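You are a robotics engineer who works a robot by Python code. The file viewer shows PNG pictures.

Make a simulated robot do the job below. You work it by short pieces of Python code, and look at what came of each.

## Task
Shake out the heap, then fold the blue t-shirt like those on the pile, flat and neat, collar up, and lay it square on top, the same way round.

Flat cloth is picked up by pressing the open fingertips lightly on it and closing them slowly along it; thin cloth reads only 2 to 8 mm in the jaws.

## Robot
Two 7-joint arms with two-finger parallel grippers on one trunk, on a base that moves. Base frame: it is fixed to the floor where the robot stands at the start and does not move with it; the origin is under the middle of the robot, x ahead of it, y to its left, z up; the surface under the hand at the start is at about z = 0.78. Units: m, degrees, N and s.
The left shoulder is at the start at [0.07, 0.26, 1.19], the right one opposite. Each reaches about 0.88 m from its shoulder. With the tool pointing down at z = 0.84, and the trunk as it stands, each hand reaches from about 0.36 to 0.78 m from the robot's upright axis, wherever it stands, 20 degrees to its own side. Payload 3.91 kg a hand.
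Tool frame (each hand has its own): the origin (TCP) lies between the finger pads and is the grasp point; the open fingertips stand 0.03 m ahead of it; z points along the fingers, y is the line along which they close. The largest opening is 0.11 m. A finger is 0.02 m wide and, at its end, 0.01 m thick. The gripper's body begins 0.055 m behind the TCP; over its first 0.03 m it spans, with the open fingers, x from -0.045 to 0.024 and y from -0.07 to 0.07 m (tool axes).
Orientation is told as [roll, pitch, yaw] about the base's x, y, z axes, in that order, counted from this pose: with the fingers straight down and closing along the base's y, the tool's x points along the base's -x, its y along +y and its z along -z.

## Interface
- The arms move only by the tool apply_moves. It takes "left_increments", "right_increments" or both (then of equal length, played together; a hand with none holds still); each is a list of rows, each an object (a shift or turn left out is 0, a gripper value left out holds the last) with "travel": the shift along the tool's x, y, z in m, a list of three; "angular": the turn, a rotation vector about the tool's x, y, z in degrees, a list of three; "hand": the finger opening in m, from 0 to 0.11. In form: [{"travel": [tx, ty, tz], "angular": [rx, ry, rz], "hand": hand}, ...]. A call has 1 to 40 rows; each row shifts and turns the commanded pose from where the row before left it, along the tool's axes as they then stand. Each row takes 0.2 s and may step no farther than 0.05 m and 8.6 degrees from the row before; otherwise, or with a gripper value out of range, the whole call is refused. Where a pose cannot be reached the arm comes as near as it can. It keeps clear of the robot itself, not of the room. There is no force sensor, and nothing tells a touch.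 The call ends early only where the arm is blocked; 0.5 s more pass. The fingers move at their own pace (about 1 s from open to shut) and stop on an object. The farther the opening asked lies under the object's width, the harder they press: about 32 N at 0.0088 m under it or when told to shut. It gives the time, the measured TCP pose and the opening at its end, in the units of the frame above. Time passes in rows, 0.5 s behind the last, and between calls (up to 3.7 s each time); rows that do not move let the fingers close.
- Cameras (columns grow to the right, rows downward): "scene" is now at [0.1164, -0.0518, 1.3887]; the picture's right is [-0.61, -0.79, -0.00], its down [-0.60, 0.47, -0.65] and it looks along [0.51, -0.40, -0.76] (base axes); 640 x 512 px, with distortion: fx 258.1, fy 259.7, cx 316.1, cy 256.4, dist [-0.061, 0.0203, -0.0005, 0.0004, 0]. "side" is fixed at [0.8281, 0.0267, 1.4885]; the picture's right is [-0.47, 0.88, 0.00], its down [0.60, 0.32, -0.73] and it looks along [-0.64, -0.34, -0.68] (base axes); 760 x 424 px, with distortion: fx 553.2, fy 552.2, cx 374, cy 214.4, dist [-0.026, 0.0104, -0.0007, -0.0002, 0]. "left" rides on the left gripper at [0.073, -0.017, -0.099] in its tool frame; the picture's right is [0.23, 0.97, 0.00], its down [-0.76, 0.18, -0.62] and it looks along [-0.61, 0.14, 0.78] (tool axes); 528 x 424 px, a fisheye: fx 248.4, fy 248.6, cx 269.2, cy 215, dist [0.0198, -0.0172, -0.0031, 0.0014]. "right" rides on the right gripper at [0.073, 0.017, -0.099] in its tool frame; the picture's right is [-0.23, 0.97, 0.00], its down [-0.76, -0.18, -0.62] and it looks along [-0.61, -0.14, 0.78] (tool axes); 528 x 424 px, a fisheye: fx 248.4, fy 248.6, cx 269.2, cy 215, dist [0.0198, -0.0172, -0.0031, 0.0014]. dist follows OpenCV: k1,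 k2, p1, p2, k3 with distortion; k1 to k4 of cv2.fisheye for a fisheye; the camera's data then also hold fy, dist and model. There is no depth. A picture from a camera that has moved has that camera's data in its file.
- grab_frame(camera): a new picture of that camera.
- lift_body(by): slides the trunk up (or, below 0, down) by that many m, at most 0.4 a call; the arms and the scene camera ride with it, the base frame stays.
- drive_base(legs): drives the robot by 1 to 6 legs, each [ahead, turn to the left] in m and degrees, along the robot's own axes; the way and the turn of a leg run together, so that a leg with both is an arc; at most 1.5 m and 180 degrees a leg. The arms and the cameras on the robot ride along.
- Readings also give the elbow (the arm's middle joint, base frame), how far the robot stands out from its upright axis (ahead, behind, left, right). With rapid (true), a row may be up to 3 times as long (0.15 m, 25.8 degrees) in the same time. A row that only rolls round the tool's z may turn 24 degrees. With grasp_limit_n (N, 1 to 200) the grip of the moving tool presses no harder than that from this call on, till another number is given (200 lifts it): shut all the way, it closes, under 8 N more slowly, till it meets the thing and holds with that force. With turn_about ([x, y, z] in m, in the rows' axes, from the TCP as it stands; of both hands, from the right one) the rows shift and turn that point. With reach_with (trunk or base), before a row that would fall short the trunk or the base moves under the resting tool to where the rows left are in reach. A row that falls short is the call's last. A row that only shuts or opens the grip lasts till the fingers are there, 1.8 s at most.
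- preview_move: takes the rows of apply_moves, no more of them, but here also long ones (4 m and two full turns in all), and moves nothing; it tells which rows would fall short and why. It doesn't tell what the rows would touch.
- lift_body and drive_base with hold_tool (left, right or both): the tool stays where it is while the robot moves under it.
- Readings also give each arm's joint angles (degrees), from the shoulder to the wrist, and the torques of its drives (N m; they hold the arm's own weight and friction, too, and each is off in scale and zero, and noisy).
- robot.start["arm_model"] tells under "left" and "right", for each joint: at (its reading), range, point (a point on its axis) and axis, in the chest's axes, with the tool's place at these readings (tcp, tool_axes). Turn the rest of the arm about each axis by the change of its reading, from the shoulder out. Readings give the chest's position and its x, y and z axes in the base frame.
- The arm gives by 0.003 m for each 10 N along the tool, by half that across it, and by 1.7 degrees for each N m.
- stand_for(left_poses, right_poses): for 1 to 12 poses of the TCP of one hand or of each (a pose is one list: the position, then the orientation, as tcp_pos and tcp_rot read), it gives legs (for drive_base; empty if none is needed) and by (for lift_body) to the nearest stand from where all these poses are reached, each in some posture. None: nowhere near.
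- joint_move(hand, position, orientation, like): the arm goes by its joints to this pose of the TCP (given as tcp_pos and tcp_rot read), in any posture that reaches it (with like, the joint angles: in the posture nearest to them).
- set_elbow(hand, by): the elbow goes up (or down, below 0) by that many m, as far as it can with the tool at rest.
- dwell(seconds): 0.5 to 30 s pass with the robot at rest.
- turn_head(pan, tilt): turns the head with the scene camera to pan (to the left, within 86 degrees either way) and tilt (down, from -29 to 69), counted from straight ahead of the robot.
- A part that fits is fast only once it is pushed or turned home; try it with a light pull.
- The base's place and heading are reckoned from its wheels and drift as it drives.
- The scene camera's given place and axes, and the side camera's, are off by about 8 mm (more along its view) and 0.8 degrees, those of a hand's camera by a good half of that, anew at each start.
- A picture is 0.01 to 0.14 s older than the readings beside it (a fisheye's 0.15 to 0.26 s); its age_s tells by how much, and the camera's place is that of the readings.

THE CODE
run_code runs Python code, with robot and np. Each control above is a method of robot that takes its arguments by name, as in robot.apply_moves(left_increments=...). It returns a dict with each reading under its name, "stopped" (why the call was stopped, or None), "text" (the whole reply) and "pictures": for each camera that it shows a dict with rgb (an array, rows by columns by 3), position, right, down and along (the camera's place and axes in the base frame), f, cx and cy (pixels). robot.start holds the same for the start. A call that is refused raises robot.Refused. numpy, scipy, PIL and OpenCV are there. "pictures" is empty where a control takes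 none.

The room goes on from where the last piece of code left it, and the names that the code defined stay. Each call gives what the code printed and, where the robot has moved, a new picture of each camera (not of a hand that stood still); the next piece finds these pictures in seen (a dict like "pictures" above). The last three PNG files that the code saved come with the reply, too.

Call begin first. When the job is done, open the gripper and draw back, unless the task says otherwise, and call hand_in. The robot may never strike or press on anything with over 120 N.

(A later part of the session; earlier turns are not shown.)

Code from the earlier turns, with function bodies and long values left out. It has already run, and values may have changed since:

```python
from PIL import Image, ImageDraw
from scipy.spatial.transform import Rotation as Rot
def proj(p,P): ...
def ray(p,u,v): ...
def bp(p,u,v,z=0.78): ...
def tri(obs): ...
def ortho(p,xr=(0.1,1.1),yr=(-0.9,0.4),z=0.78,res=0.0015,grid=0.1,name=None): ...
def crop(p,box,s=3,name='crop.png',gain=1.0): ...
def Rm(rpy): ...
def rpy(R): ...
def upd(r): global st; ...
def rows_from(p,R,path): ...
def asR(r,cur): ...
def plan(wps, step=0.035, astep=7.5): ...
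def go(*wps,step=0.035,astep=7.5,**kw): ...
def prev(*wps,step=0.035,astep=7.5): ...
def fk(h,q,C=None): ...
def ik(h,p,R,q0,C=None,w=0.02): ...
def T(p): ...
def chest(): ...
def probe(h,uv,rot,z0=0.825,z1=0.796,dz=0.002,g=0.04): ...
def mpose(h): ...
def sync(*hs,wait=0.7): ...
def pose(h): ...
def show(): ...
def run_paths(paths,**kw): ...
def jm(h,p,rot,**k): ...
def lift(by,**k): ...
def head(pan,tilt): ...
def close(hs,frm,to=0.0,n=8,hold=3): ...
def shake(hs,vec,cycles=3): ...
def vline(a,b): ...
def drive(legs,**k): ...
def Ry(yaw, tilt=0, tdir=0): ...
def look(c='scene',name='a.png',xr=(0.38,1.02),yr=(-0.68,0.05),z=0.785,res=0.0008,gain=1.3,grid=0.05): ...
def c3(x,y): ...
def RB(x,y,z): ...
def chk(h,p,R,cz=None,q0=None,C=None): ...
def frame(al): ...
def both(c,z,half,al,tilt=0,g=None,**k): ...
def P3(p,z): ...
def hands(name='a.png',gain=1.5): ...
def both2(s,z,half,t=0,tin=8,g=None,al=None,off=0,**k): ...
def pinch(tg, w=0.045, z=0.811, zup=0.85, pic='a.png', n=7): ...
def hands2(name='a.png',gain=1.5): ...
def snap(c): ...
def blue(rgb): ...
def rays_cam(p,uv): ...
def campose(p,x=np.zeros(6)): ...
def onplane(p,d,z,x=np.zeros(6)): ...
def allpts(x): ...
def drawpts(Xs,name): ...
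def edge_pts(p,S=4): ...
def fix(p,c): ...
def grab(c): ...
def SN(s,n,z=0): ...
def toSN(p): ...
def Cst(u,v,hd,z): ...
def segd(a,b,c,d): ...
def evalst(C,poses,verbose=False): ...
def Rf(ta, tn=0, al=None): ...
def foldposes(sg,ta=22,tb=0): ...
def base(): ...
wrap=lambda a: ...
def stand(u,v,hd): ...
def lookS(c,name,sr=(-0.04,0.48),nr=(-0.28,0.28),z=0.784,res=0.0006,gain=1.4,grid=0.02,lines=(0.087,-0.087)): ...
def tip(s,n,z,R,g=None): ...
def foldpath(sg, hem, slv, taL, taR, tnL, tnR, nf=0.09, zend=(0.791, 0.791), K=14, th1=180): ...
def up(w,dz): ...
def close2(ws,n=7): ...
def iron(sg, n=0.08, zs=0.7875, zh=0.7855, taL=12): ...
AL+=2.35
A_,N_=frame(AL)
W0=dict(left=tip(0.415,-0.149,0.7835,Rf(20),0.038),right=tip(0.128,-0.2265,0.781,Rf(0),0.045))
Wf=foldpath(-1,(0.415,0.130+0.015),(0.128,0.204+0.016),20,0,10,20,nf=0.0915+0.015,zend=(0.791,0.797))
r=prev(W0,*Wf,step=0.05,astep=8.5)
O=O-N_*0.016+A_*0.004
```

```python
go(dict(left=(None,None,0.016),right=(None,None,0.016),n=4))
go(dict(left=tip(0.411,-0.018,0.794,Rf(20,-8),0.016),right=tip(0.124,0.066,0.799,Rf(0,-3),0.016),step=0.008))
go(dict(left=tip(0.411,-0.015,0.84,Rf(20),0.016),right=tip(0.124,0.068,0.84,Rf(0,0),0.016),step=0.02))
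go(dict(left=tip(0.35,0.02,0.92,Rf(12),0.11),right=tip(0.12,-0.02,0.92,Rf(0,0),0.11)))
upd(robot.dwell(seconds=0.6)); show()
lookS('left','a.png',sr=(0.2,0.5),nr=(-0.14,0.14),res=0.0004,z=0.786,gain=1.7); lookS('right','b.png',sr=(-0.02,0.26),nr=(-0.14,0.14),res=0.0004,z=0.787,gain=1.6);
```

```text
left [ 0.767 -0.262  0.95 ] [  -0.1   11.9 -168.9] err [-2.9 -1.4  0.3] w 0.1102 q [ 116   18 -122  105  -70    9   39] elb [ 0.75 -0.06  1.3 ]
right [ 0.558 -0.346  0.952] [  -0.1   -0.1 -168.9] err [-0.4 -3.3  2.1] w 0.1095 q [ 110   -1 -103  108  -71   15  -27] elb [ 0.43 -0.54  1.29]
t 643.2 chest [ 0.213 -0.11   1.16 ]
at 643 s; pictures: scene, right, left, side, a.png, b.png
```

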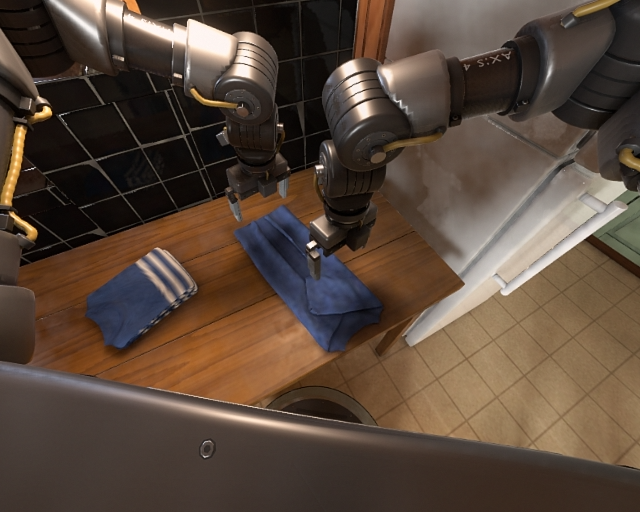

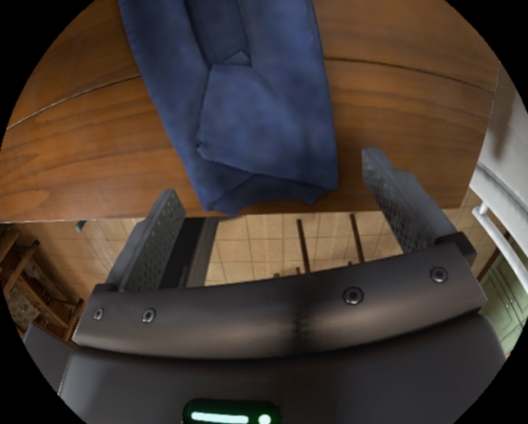

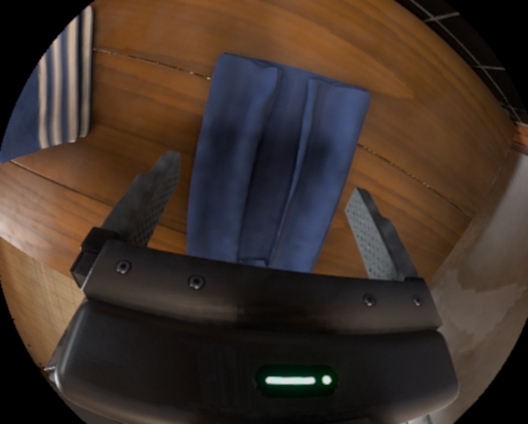

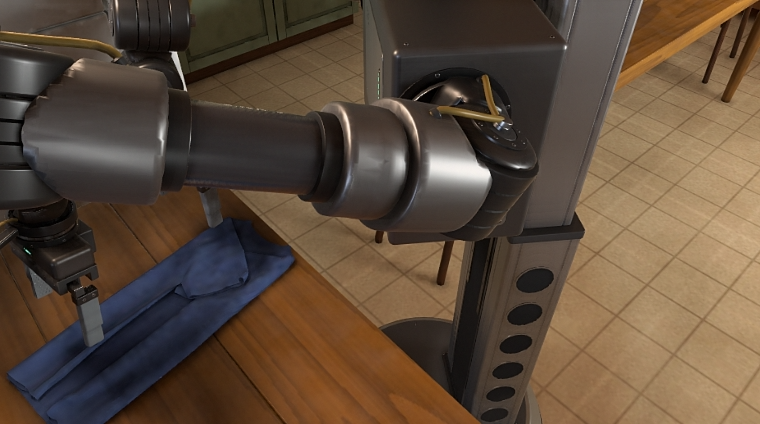

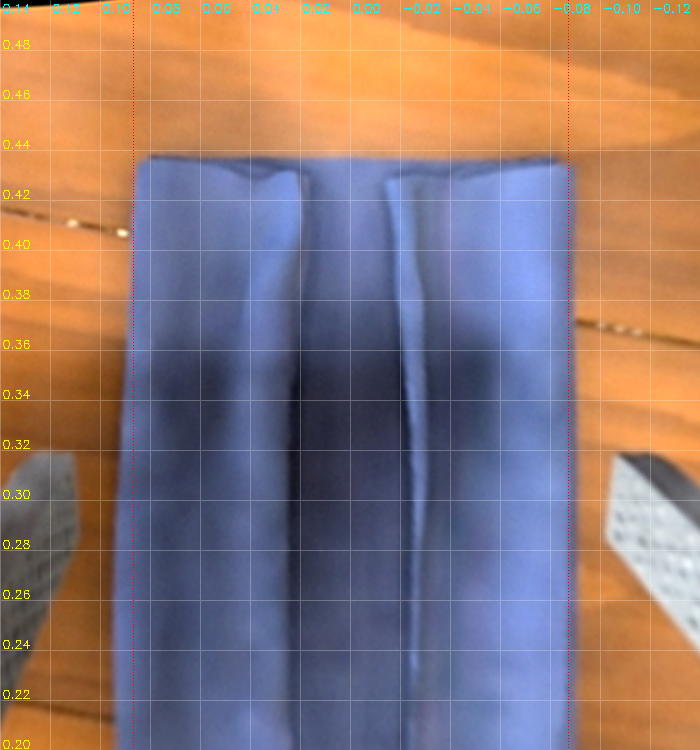

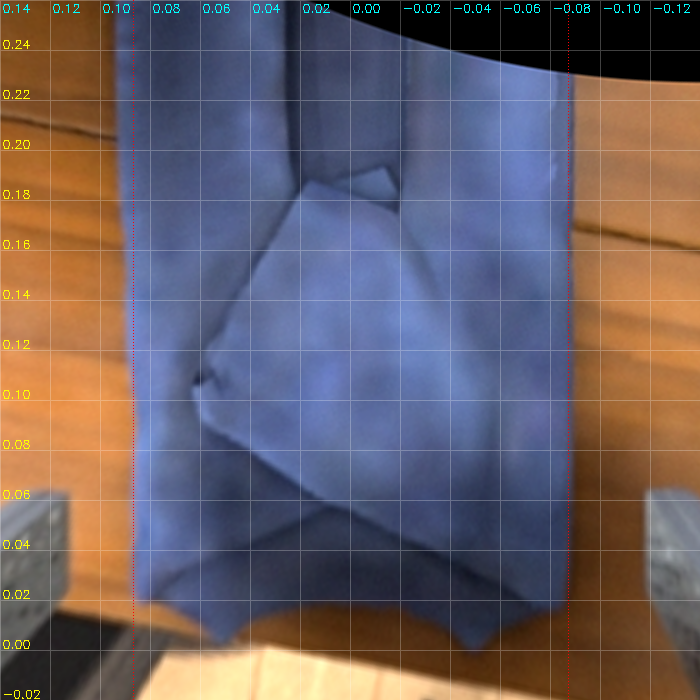

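```python
iron(-1,n=0.081,zs=0.788,zh=0.782,taL=16)
go(dict(left=tip(0.35,0.02,0.92,Rf(12),0.11),right=tip(0.12,-0.02,0.92,Rf(0,0),0.11)))
upd(robot.dwell(seconds=0.6)); show()
lookS('left','a.png',sr=(0.2,0.5),nr=(-0.14,0.14),res=0.0004,z=0.786,gain=1.7); lookS('right','b.png',sr=(-0.04,0.24),nr=(-0.14,0.14),res=0.0004,z=0.787,gain=1.6);
```

```text
['right hand out of reach, approached as far as the arm can: row 5 (row 5: the arm would meet the other arm; short by 0.017 m and 0.0 degrees)']
left [ 0.838 -0.324  0.86 ] [   0.    15.7 -168.8] err [0. 0. 0.] w 0.0001 q [ 102    8 -128   77  -64    6   25] elb [ 0.74 -0.13  1.22]
right [ 0.672 -0.376  0.869] [   0.4    0.  -168.9] err [0. 0. 0.] w 0.0 q [ 101  -12 -116   73  -66   18  -50] elb [ 0.47 -0.49  1.21]
t 645.7 chest [ 0.213 -0.11   1.16 ]
Traceback (most recent call last):
  File "code88", line 2, in <module>
    iron(-1,n=0.081,zs=0.788,zh=0.782,taL=16)
    ~~~~^^^^^^^^^^^^^^^^^^^^^^^^^^^^^^^^^^^^^
  File "code83", line 4, in iron
    go(dict(left=tip(0.41,sg*0.055,0.83,Rf(taL),0.0),right=tip(0.24,sg*n,0.83,Rf(0),0.0)),dict(left=(None,),n=4))
    ~~^^^^^^^^^^^^^^^^^^^^^^^^^^^^^^^^^^^^^^^^^^^^^^^^^^^^^^^^^^^^^^^^^^^^^^^^^^^^^^^^^^^^^^^^^^^^^^^^^^^^^^^^^^^
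  File "code3", line 53, in go
    def go(*wps,step=0.035,astep=7.5,**kw): return run_paths(plan(wps,step,astep),**kw)
                                                   ~~~~~~~~~^^^^^^^^^^^^^^^^^^^^^^^^^^^
  File "code14", line 19, in run_paths
    print(bad); sync(); show(); raise RuntimeError('move fell short')
                                ^^^^^^^^^^^^^^^^^^^^^^^^^^^^^^^^^^^^^
RuntimeError: move fell short
at 646 s; pictures: scene, right, left, side
```

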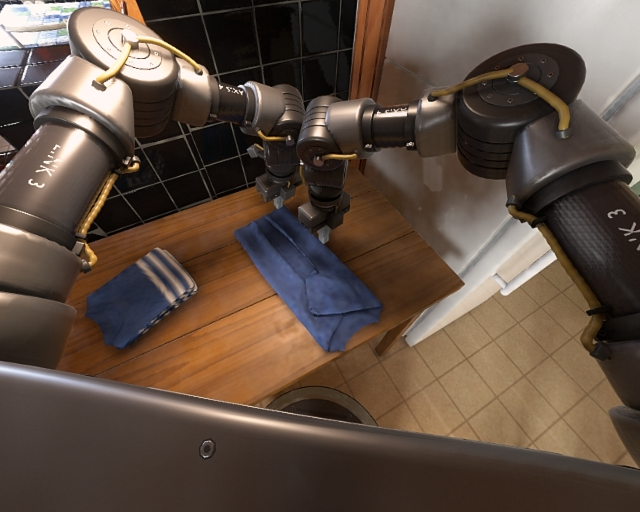

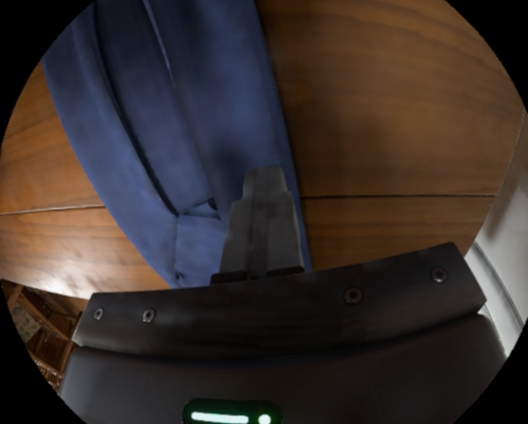

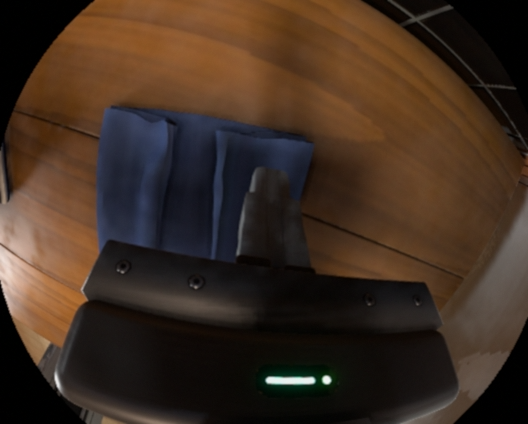

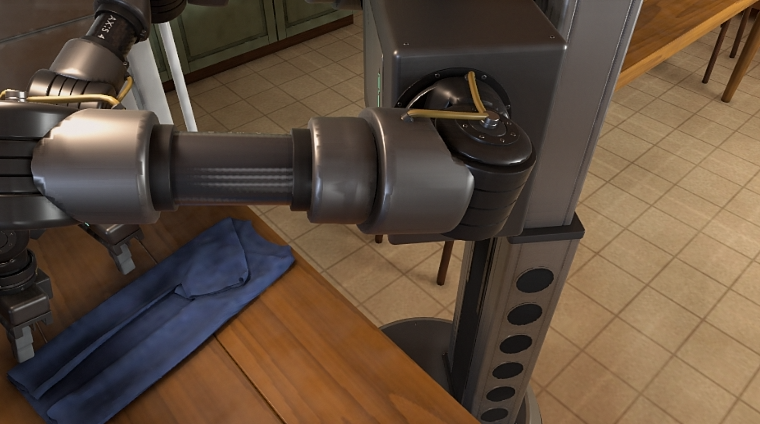

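```python
sg=-1;n=0.081;zs=0.788;zh=0.782
go(dict(right=tip(0.21,sg*n,0.83,Rf(0),0.0)),dict(left=tip(0.41,sg*0.05,0.83,Rf(10),0.0)),dict(left=(None,),n=2))
go(dict(left=tip(0.41,sg*0.05,zh+0.0017,Rf(10)),right=tip(0.21,sg*n,zs,Rf(0)),step=0.012),dict(left=(None,),n=1)); show()
go(dict(right=tip(0.035,sg*n,zs,Rf(0)),step=0.015))
go(dict(right=tip(0.035,sg*n,0.81,Rf(0)),left=tip(0.41,sg*0.05,0.82,Rf(10))),dict(right=tip(0.05,sg*0.06,0.81,Rf(0)),left=tip(0.235,sg*n,0.82,Rf(-4))))
go(dict(right=tip(0.05,sg*0.06,zh,Rf(0)),left=tip(0.235,sg*n,zs,Rf(-4)),step=0.012),dict(left=(None,),n=1)); show()
go(dict(left=tip(0.425,sg*n,zs+0.002,Rf(12)),step=0.015))
go(dict(left=tip(0.425,sg*n,0.83,Rf(12)),right=tip(0.05,sg*0.06,0.83,Rf(0))))
go(dict(left=tip(0.35,0.02,0.92,Rf(12),0.11),right=tip(0.12,-0.02,0.92,Rf(0,0),0.11)))
upd(robot.dwell(seconds=0.6)); show()
lookS('left','a.png',sr=(0.2,0.5),nr=(-0.14,0.14),res=0.0004,z=0.786,gain=1.7); lookS('right','b.png',sr=(-0.04,0.24),nr=(-0.14,0.14),res=0.0004,z=0.787,gain=1.6);
```

```text
left [ 0.845 -0.318  0.815] [   0.1   10.4 -168.7] err [1.8 0.4 1.9] w 0.0001 q [  96   10 -126   70  -62    7   19] elb [ 0.75 -0.12  1.19]
right [ 0.658 -0.388  0.817] [  -0.4   -0.1 -168.9] err [-0.2 -2.2 -0.7] w 0.0 q [  95  -10 -118   74  -63   13  -51] elb [ 0.47 -0.5   1.18]
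t 648.5 chest [ 0.212 -0.11   1.159]
left [ 0.687 -0.38   0.817] [   0.    -3.6 -168.9] err [ 1.6  0.6 -1. ] w 0.0001 q [  93    4 -115   80  -64   10   34] elb [ 0.73 -0.16  1.17]
right [ 0.5   -0.398  0.814] [  -0.4   -0.1 -168.9] err [ 2.2 -1.9  2.1] w 0.0 q [  95    6 -116  115  -64   -6  -30] elb [ 0.42 -0.59  1.18]
t 654.4 chest [ 0.213 -0.11   1.165]
left [ 0.774 -0.26   0.95 ] [  -0.2   12.2 -169.1] err [3.4 0.6 1. ] w 0.1099 q [ 114   19 -120  104  -72    8   37] elb [ 0.75 -0.05  1.3 ]
right [ 0.559 -0.346  0.952] [  -0.5   -0.2 -168.9] err [ 0.1 -2.7  1.8] w 0.1101 q [ 111   -1 -105  108  -69   16  -27] elb [ 0.43 -0.54  1.29]
t 660.9 chest [ 0.214 -0.11   1.16 ]
at 661 s; pictures: scene, right, left, side, a.png, b.png
```

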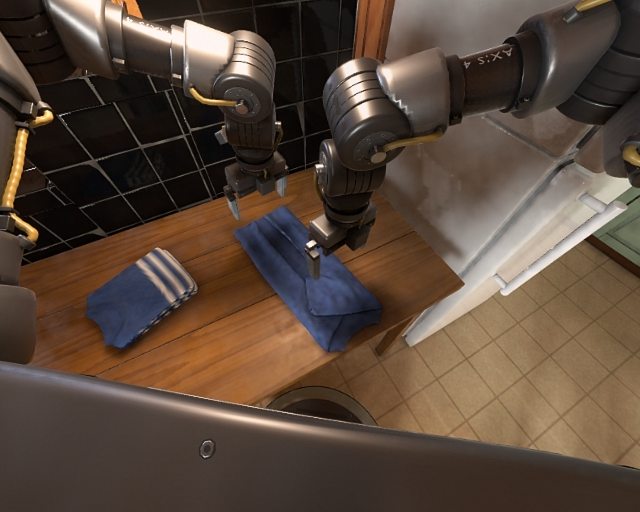

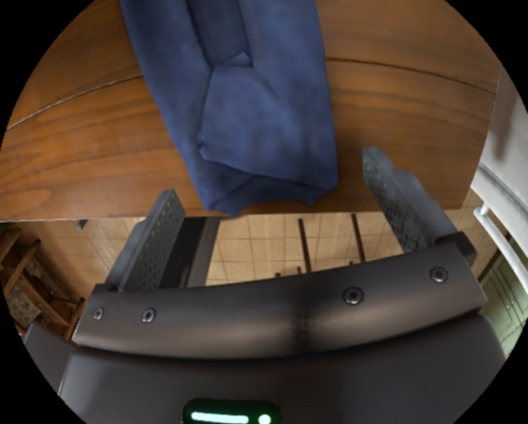

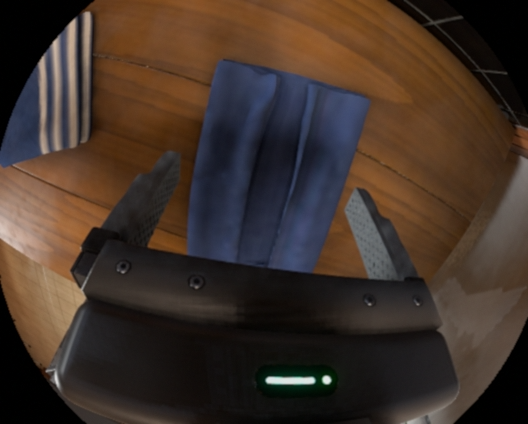

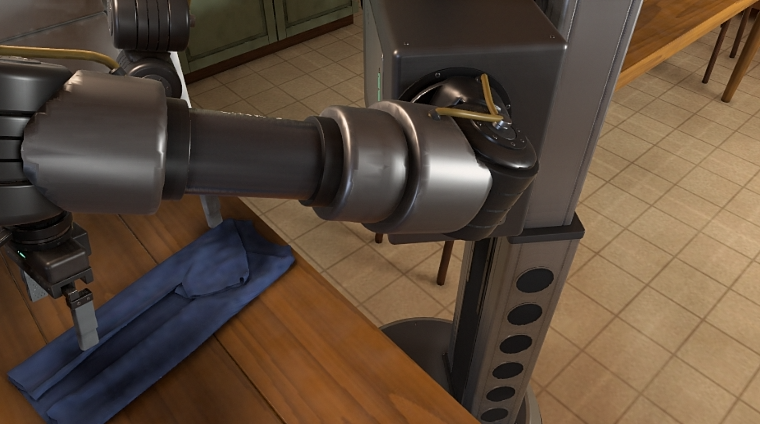

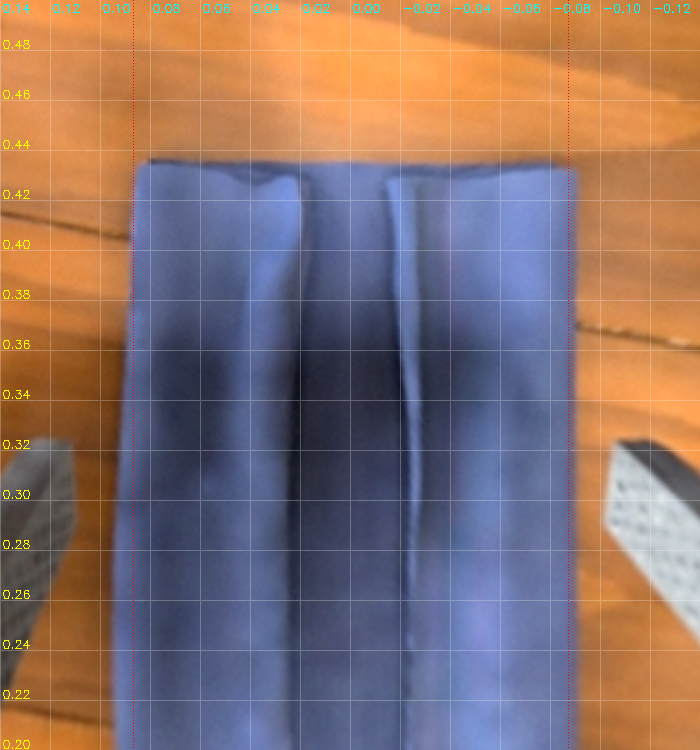

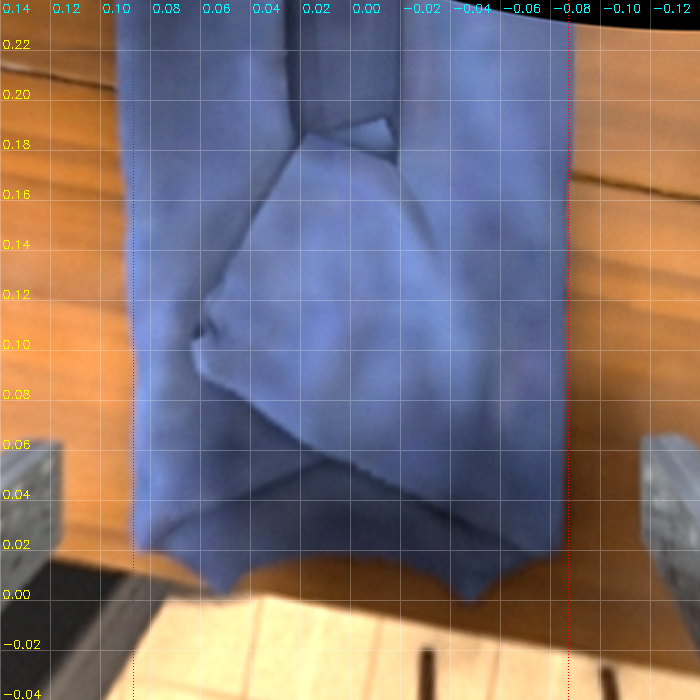

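```python
for (sl,nl),(sr,nr) in(((0.415,0.03),(0.105,0.052)),((0.41,-0.025),(0.135,0.035)),((0.36,-0.028),(0.115,-0.045))):
    go(dict(left=tip(sl,nl,0.825,Rf(10),0.0),right=tip(sr,nr,0.825,Rf(0),0.0)),dict(left=(None,),n=2))
    go(dict(left=tip(sl,nl,0.7855,Rf(10)),right=tip(sr,nr,0.7855,Rf(0)),step=0.015),dict(left=(None,),n=1),dict(left=tip(sl,nl,0.825,Rf(10)),right=tip(sr,nr,0.825,Rf(0))))
go(dict(left=(RB(0.52,0.18,0.99),[0,0,-150],0.11),right=(RB(0.48,-0.10,0.99),[0,0,130],0.11)))
stand(0.065,-0.10,-19); lift(1.24-chest()[0][2])
def sh(s,z,hf=0.068,t=0,g=None,off=0,tin=9,**k):
    Rt=Rot.from_rotvec(-N_*np.radians(t)).as_matrix()
    return dict(left=tip(s,off+hf,z,Rt@Ry(AL-90,tin,AL-90),g),right=tip(s,off-hf,z,Rt@Ry(AL+90,tin,AL+90),g),**k)
go(sh(0.04,0.87,0.075,g=0.11)); head(0,55); upd(robot.dwell(seconds=0.6)); show()
lookS('left','a.png',sr=(-0.04,0.2),nr=(-0.14,0.14),res=0.0004,z=0.786,gain=1.6); lookS('right','b.png',sr=(-0.04,0.2),nr=(-0.14,0.14),res=0.0004,z=0.786,gain=1.6);
```

```text
off left [ 0.004 -0.003 -0.001] 0.4
  off right [ 0.003 -0.004  0.004] 0.3
  off right [ 0.    -0.005  0.001] 0.3
  off right [ 0.003 -0.004 -0.002] 0.3
legs 30.6 -0.146
base [  0.068  -0.096 -19.   ]
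left [ 0.461 -0.264  0.898] [  0.   -9.2 -79.2] err [ 0.5 -3.3 -1.5] w 0.1096 q [  91   -1 -109  104  -64  -10  134] elb [ 0.56 -0.03  1.24]
right [ 0.491 -0.419  0.898] [  0.2  -8.8 100.9] err [-0.7 -1.7 -1.4] w 0.11 q [  94   25 -115   99  -61    7   44] elb [ 0.35 -0.61  1.26]
t 687.7 chest [ 0.069 -0.098  1.242]
at 688 s; pictures: scene, right, left, side, a.png, b.png
```

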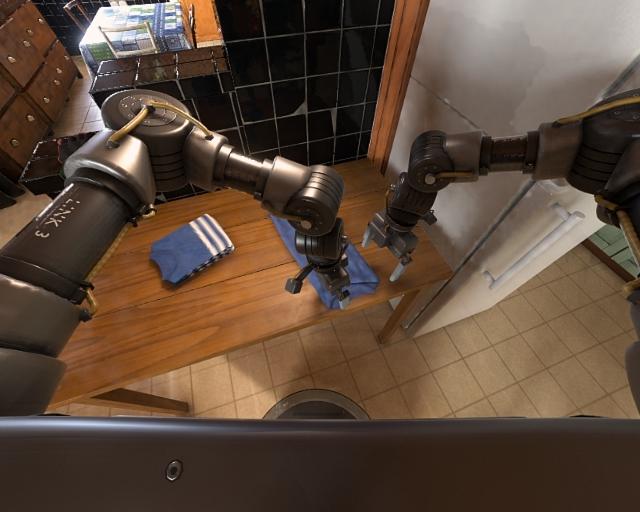

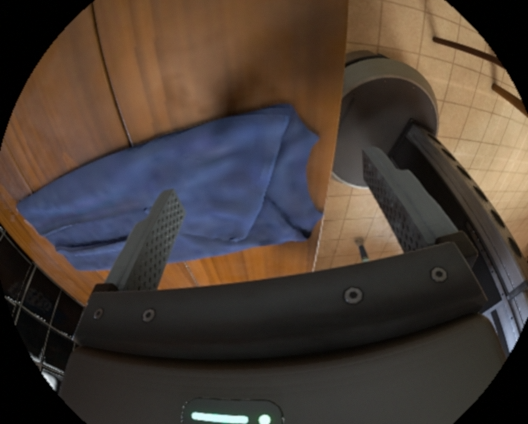

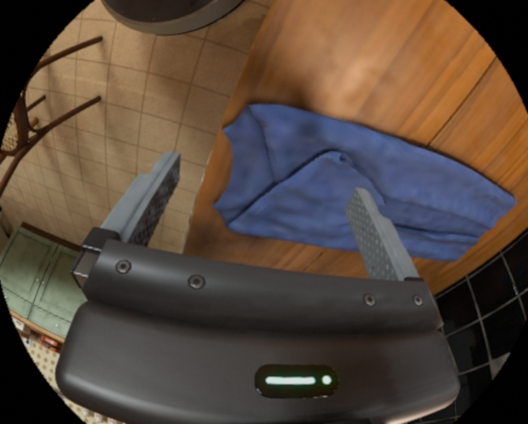

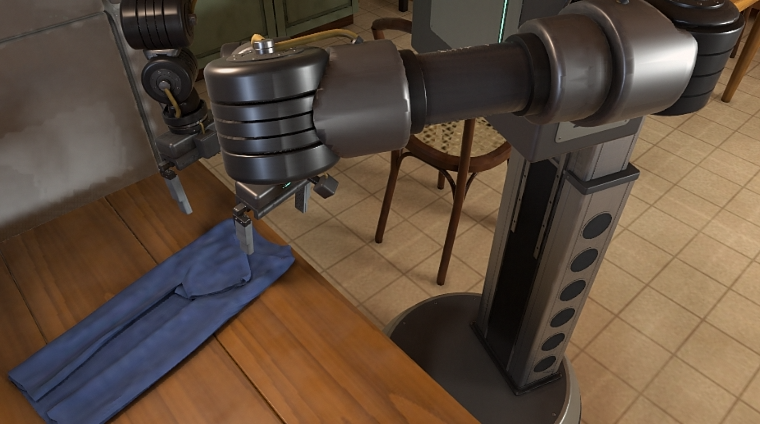

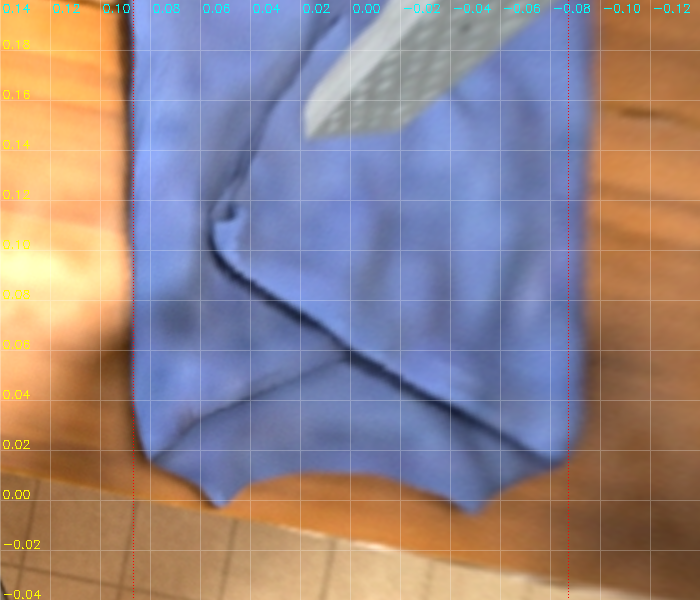

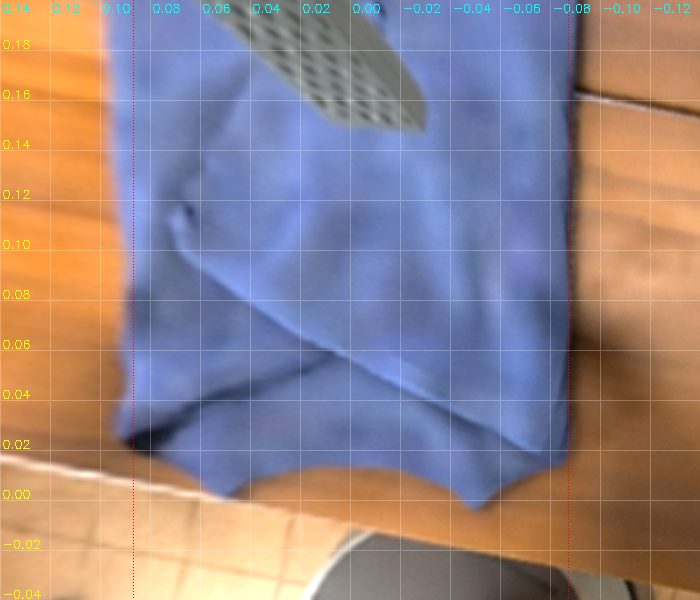

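```python
O=O-A_*0.003
W0=sh(0.029,0.783,0.069,g=0.042)
go(up(W0,0.035),dict(left=(None,),n=4)); go(dict(W0,step=0.01),dict(left=(None,),n=1)); show(); hands('a.png',1.6)
close2({'left':0.042,'right':0.042})
go(sh(0.035,0.83,0.069),sh(0.05,0.88,0.069),step=0.015); upd(robot.dwell(seconds=0.5)); show(); hands('b.png',1.6);
```

```text
left [ 0.45  -0.273  0.814] [  0.3  -9.2 -78.7] err [ 1.3 -4.1  1.8] w 0.0424 q [  82   -5 -115   96  -59  -16  129] elb [ 0.55 -0.05  1.18]
right [ 0.476 -0.415  0.816] [  0.1  -8.7 100.9] err [-0.2 -1.4  3.1] w 0.0419 q [  85   24 -117   94  -56    0   40] elb [ 0.34 -0.6   1.19]
t 690.8 chest [ 0.067 -0.096  1.238]
  off left [ 0.002 -0.004  0.002] 0.3
widths [0.0078, 0.0078]
left [ 0.469 -0.269  0.91 ] [  0.1  -9.1 -78.8] err [ 0.7 -3.8  0.6] w 0.0028 q [  93   -1 -109  103  -64   -8  133] elb [ 0.56 -0.03  1.25]
right [ 0.497 -0.412  0.909] [  0.   -8.9 101. ] err [-0.3 -1.8 -0.7] w 0.0026 q [  95   24 -113   99  -62    8   44] elb [ 0.35 -0.6   1.26]
t 701.5 chest [ 0.068 -0.098  1.241]
at 701 s; pictures: scene, right, left, side, a.png, b.png
```

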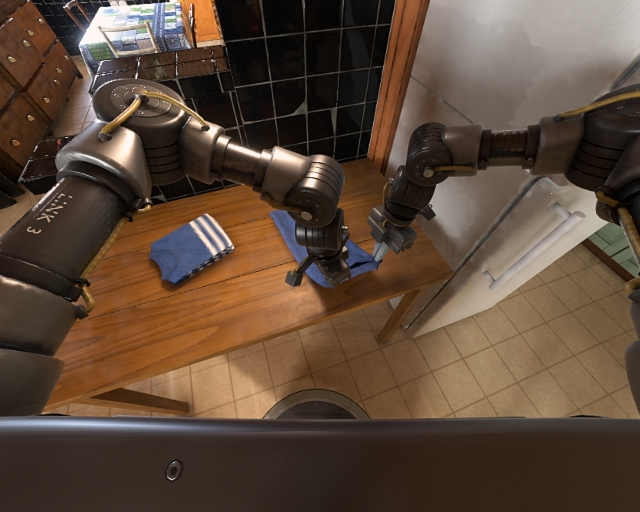

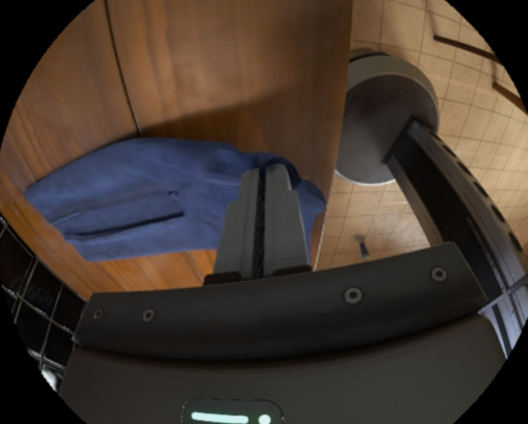

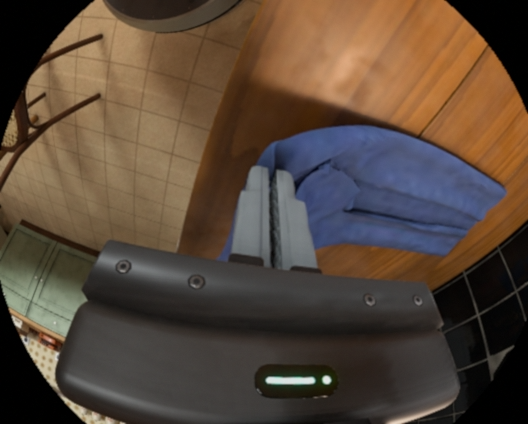

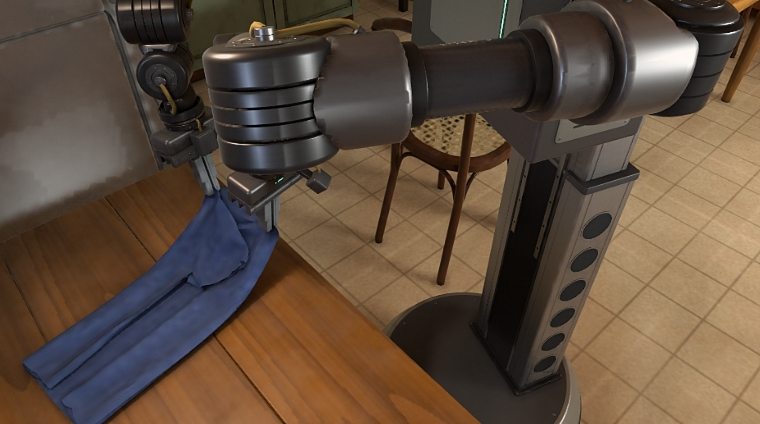

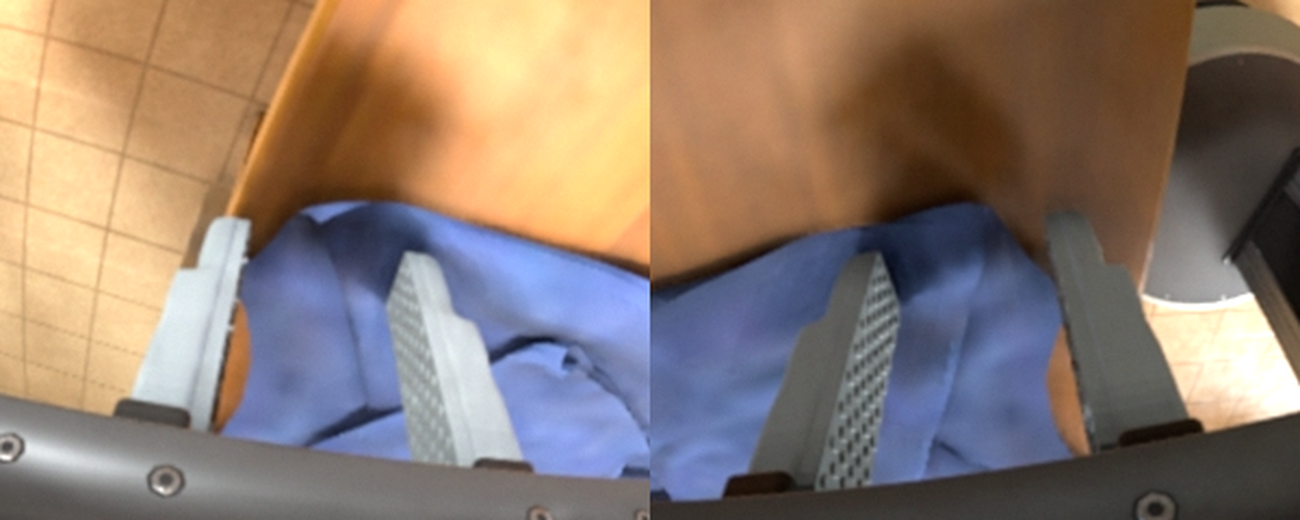

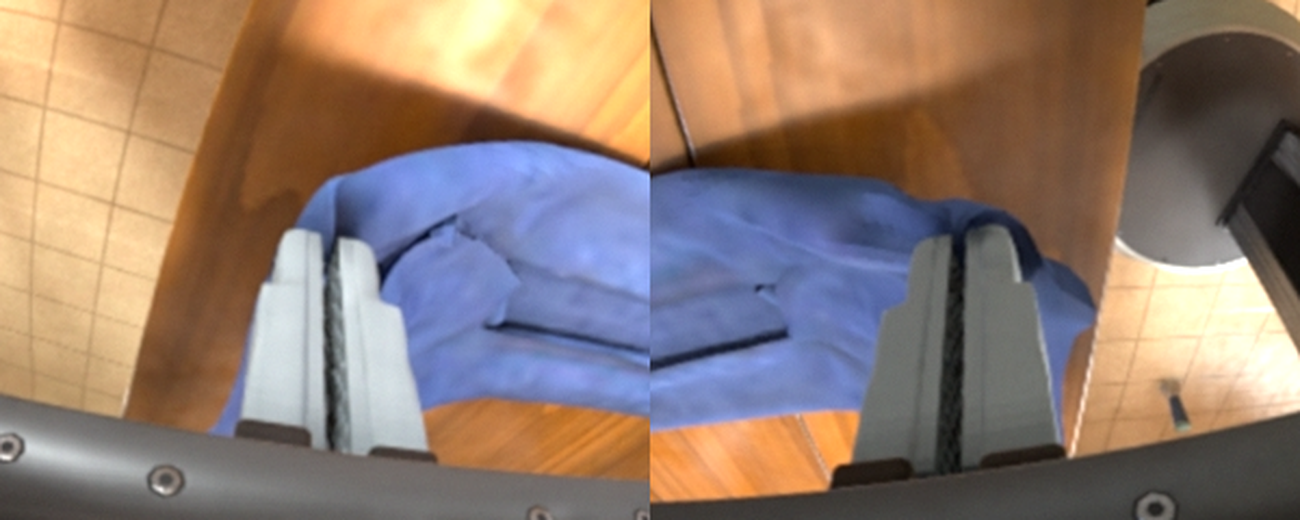

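```python
crop(grab('side'),(150,150,320,310),6,'a.png',1.7)
head(-5,62); crop(grab('scene'),(250,170,400,290),6,'b.png',1.5)
```

```text
at 703 s; pictures: scene, side, a.png, b.png
```

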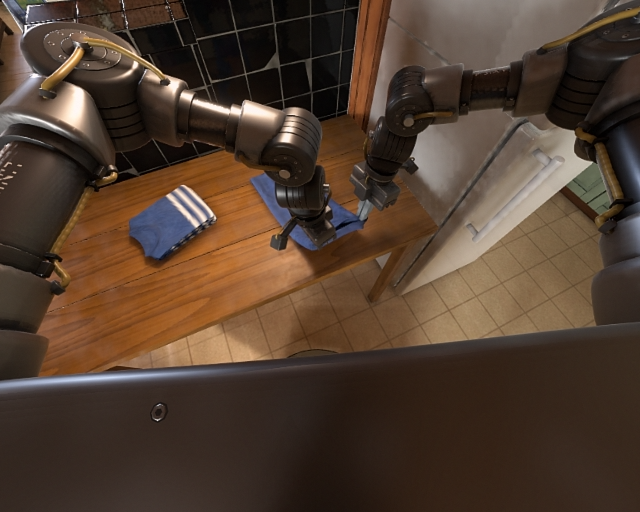

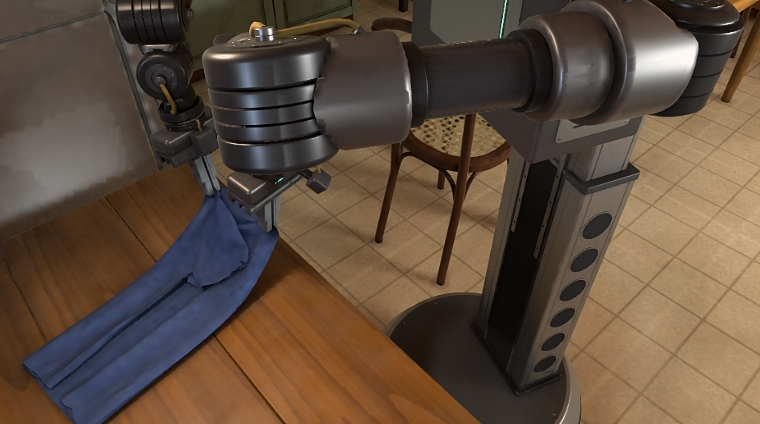

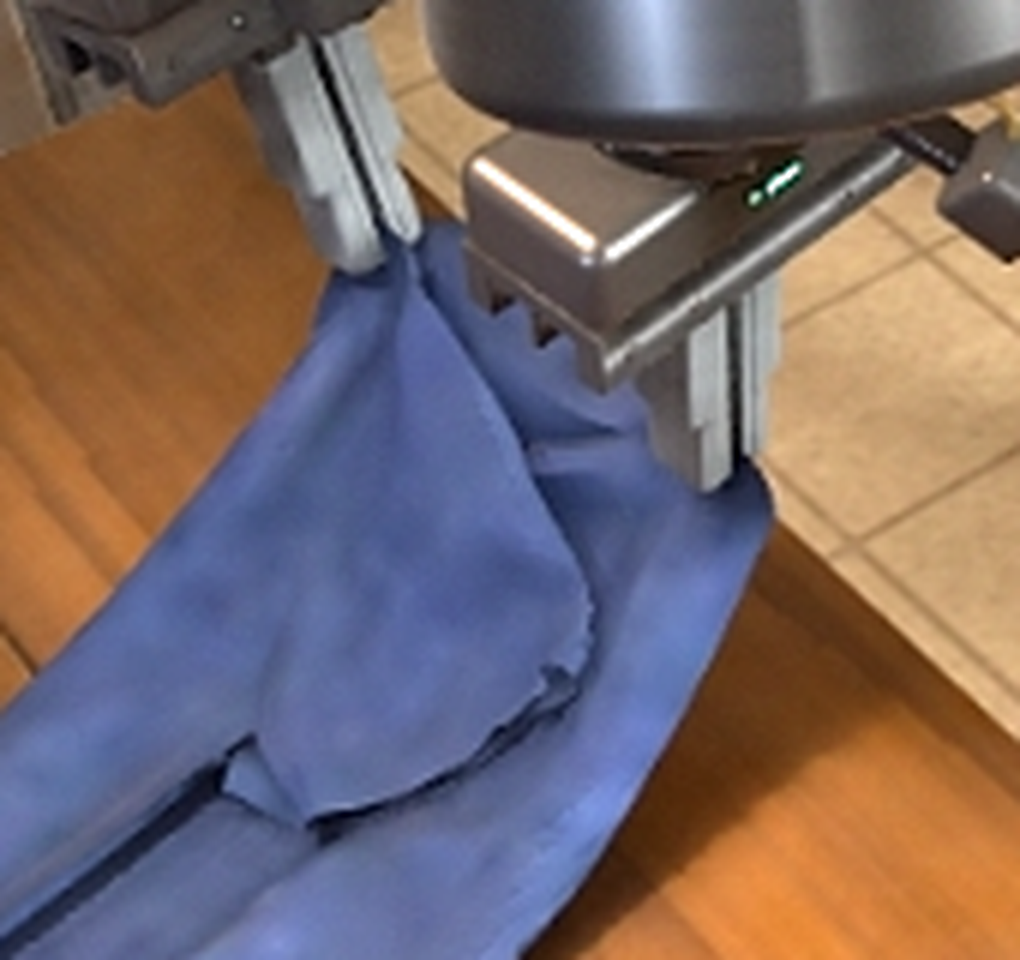

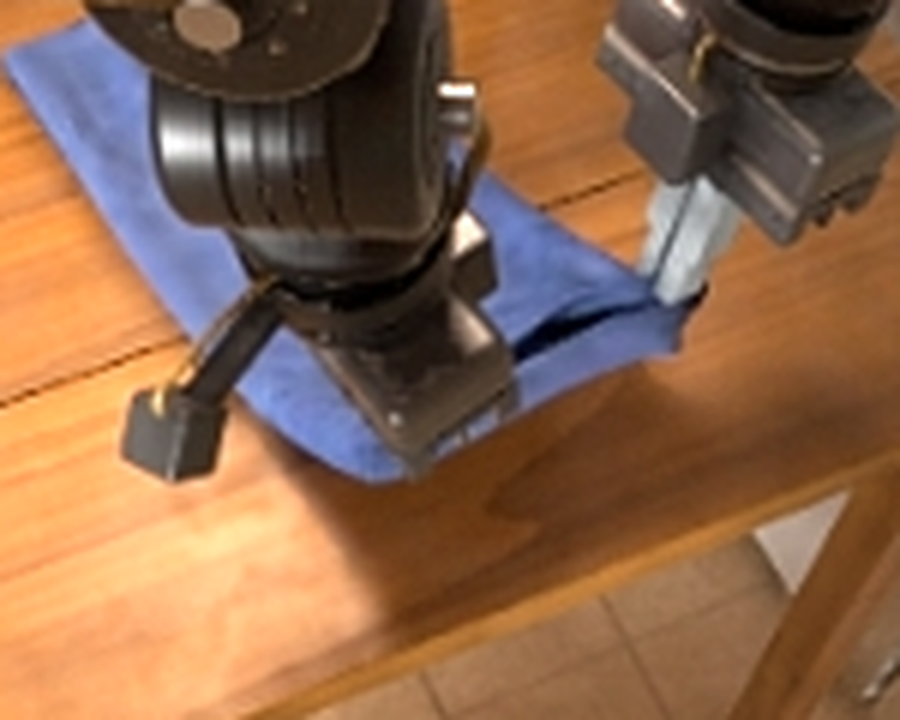

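```python
go(sh(0.03,0.835,0.069),sh(0.022,0.789,0.069),step=0.012)
go(dict(left=(None,None,0.025),right=(None,None,0.025),n=5))
go(sh(0.015,0.79,0.069,g=0.025),sh(0.012,0.83,0.07,g=0.025),sh(0.05,0.88,0.075,g=0.11),step=0.015); head(0,55); upd(robot.dwell(seconds=0.6)); show()
lookS('left','a.png',sr=(-0.06,0.2),nr=(-0.14,0.14),res=0.0004,z=0.786,gain=1.6); lookS('right','b.png',sr=(-0.06,0.46),nr=(-0.14,0.14),res=0.0006,z=0.786,gain=1.6);
```

```text
left [ 0.468 -0.262  0.907] [  0.2  -9.3 -78.9] err [-0.  -3.  -2.2] w 0.1092 q [  92   -1 -109  104  -64   -9  134] elb [ 0.57 -0.03  1.25]
right [ 0.498 -0.417  0.909] [  0.2  -8.8 101.1] err [ 0.1 -1.7 -0.8] w 0.11 q [  95   24 -114   98  -62    8   43] elb [ 0.34 -0.6   1.26]
t 710.5 chest [ 0.069 -0.098  1.244]
at 711 s; pictures: scene, right, left, side, a.png, b.png
```

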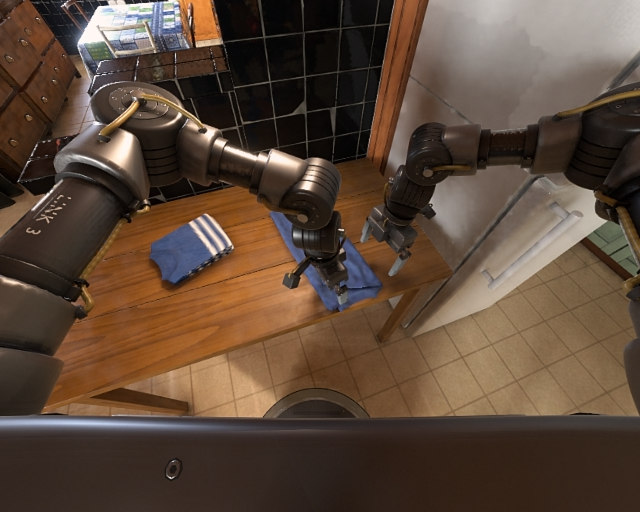

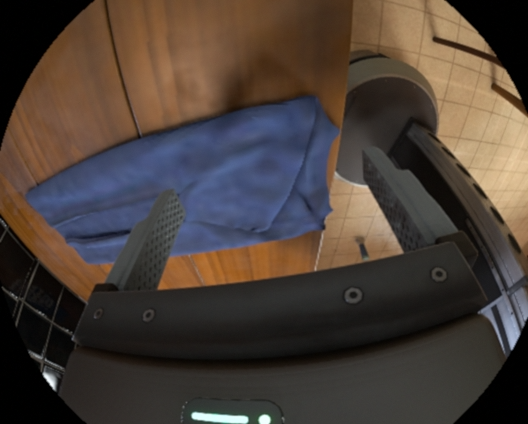

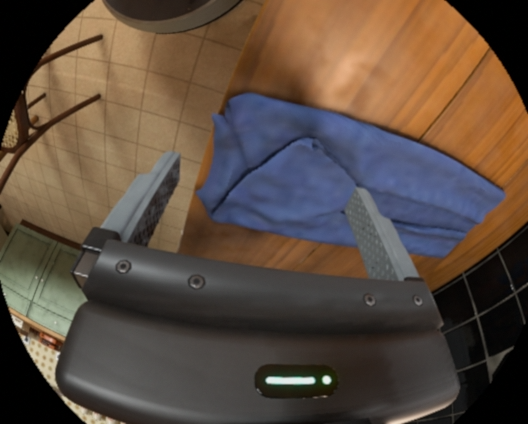

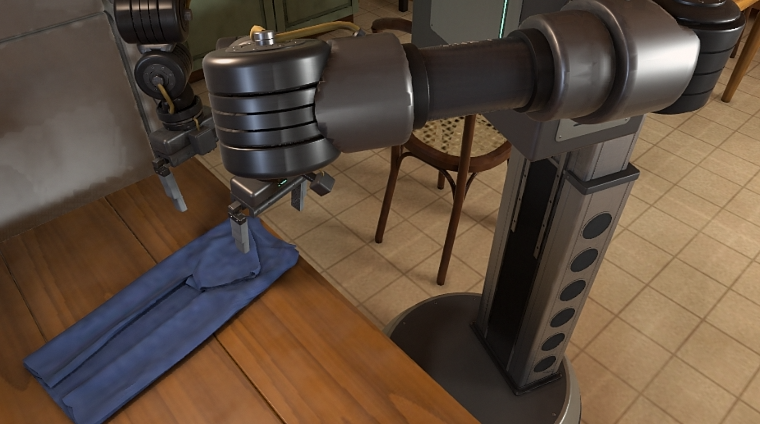

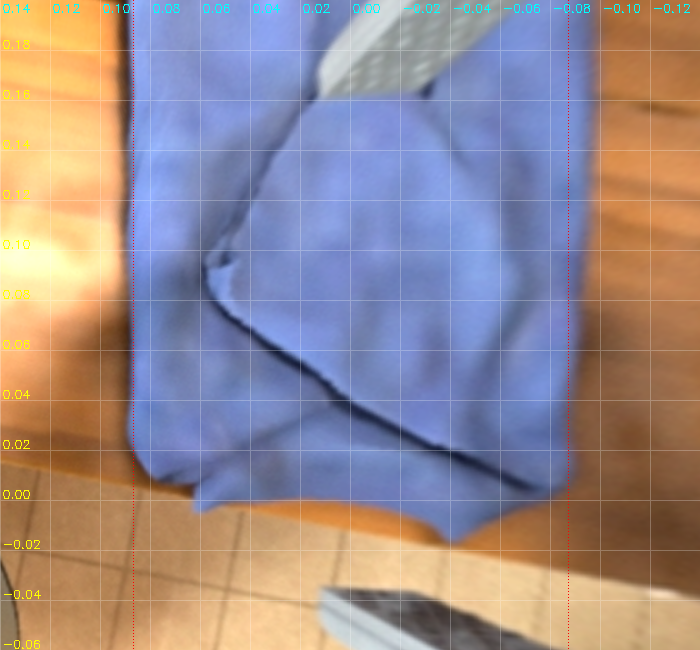

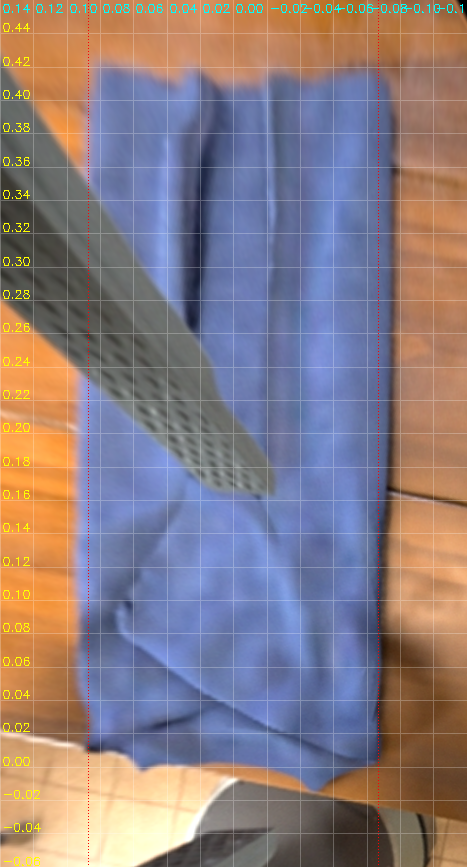

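```python
import inspect
print(O,AL,A_,N_)
show()
```

```text
[ 0.434 -0.347  0.   ] 11.049999999999999 [0.981 0.192 0.   ] [-0.192  0.981  0.   ]
left [ 0.468 -0.262  0.907] [  0.2  -9.3 -78.9] err [-0.  -3.  -2.2] w 0.1092 q [  92   -1 -109  104  -64   -9  134] elb [ 0.57 -0.03  1.25]
right [ 0.498 -0.417  0.909] [  0.2  -8.8 101.1] err [ 0.1 -1.7 -0.8] w 0.11 q [  95   24 -114   98  -62    8   43] elb [ 0.34 -0.6   1.26]
t 710.5 chest [ 0.069 -0.098  1.244]
at 711 s; pictures: none, as the robot has not moved
```

```python
p=grab('scene'); Image.fromarray(np.clip(p['rgb']*1.3,0,255).astype(np.uint8)).resize((1280,1024),Image.LANCZOS).save('a.png')
p=grab('side'); Image.fromarray(np.clip(p['rgb']*1.2,0,255).astype(np.uint8)).resize((1520,848),Image.LANCZOS).save('b.png')
hands('c.png')
```

```text
at 711 s; pictures: a.png, b.png, c.png
```

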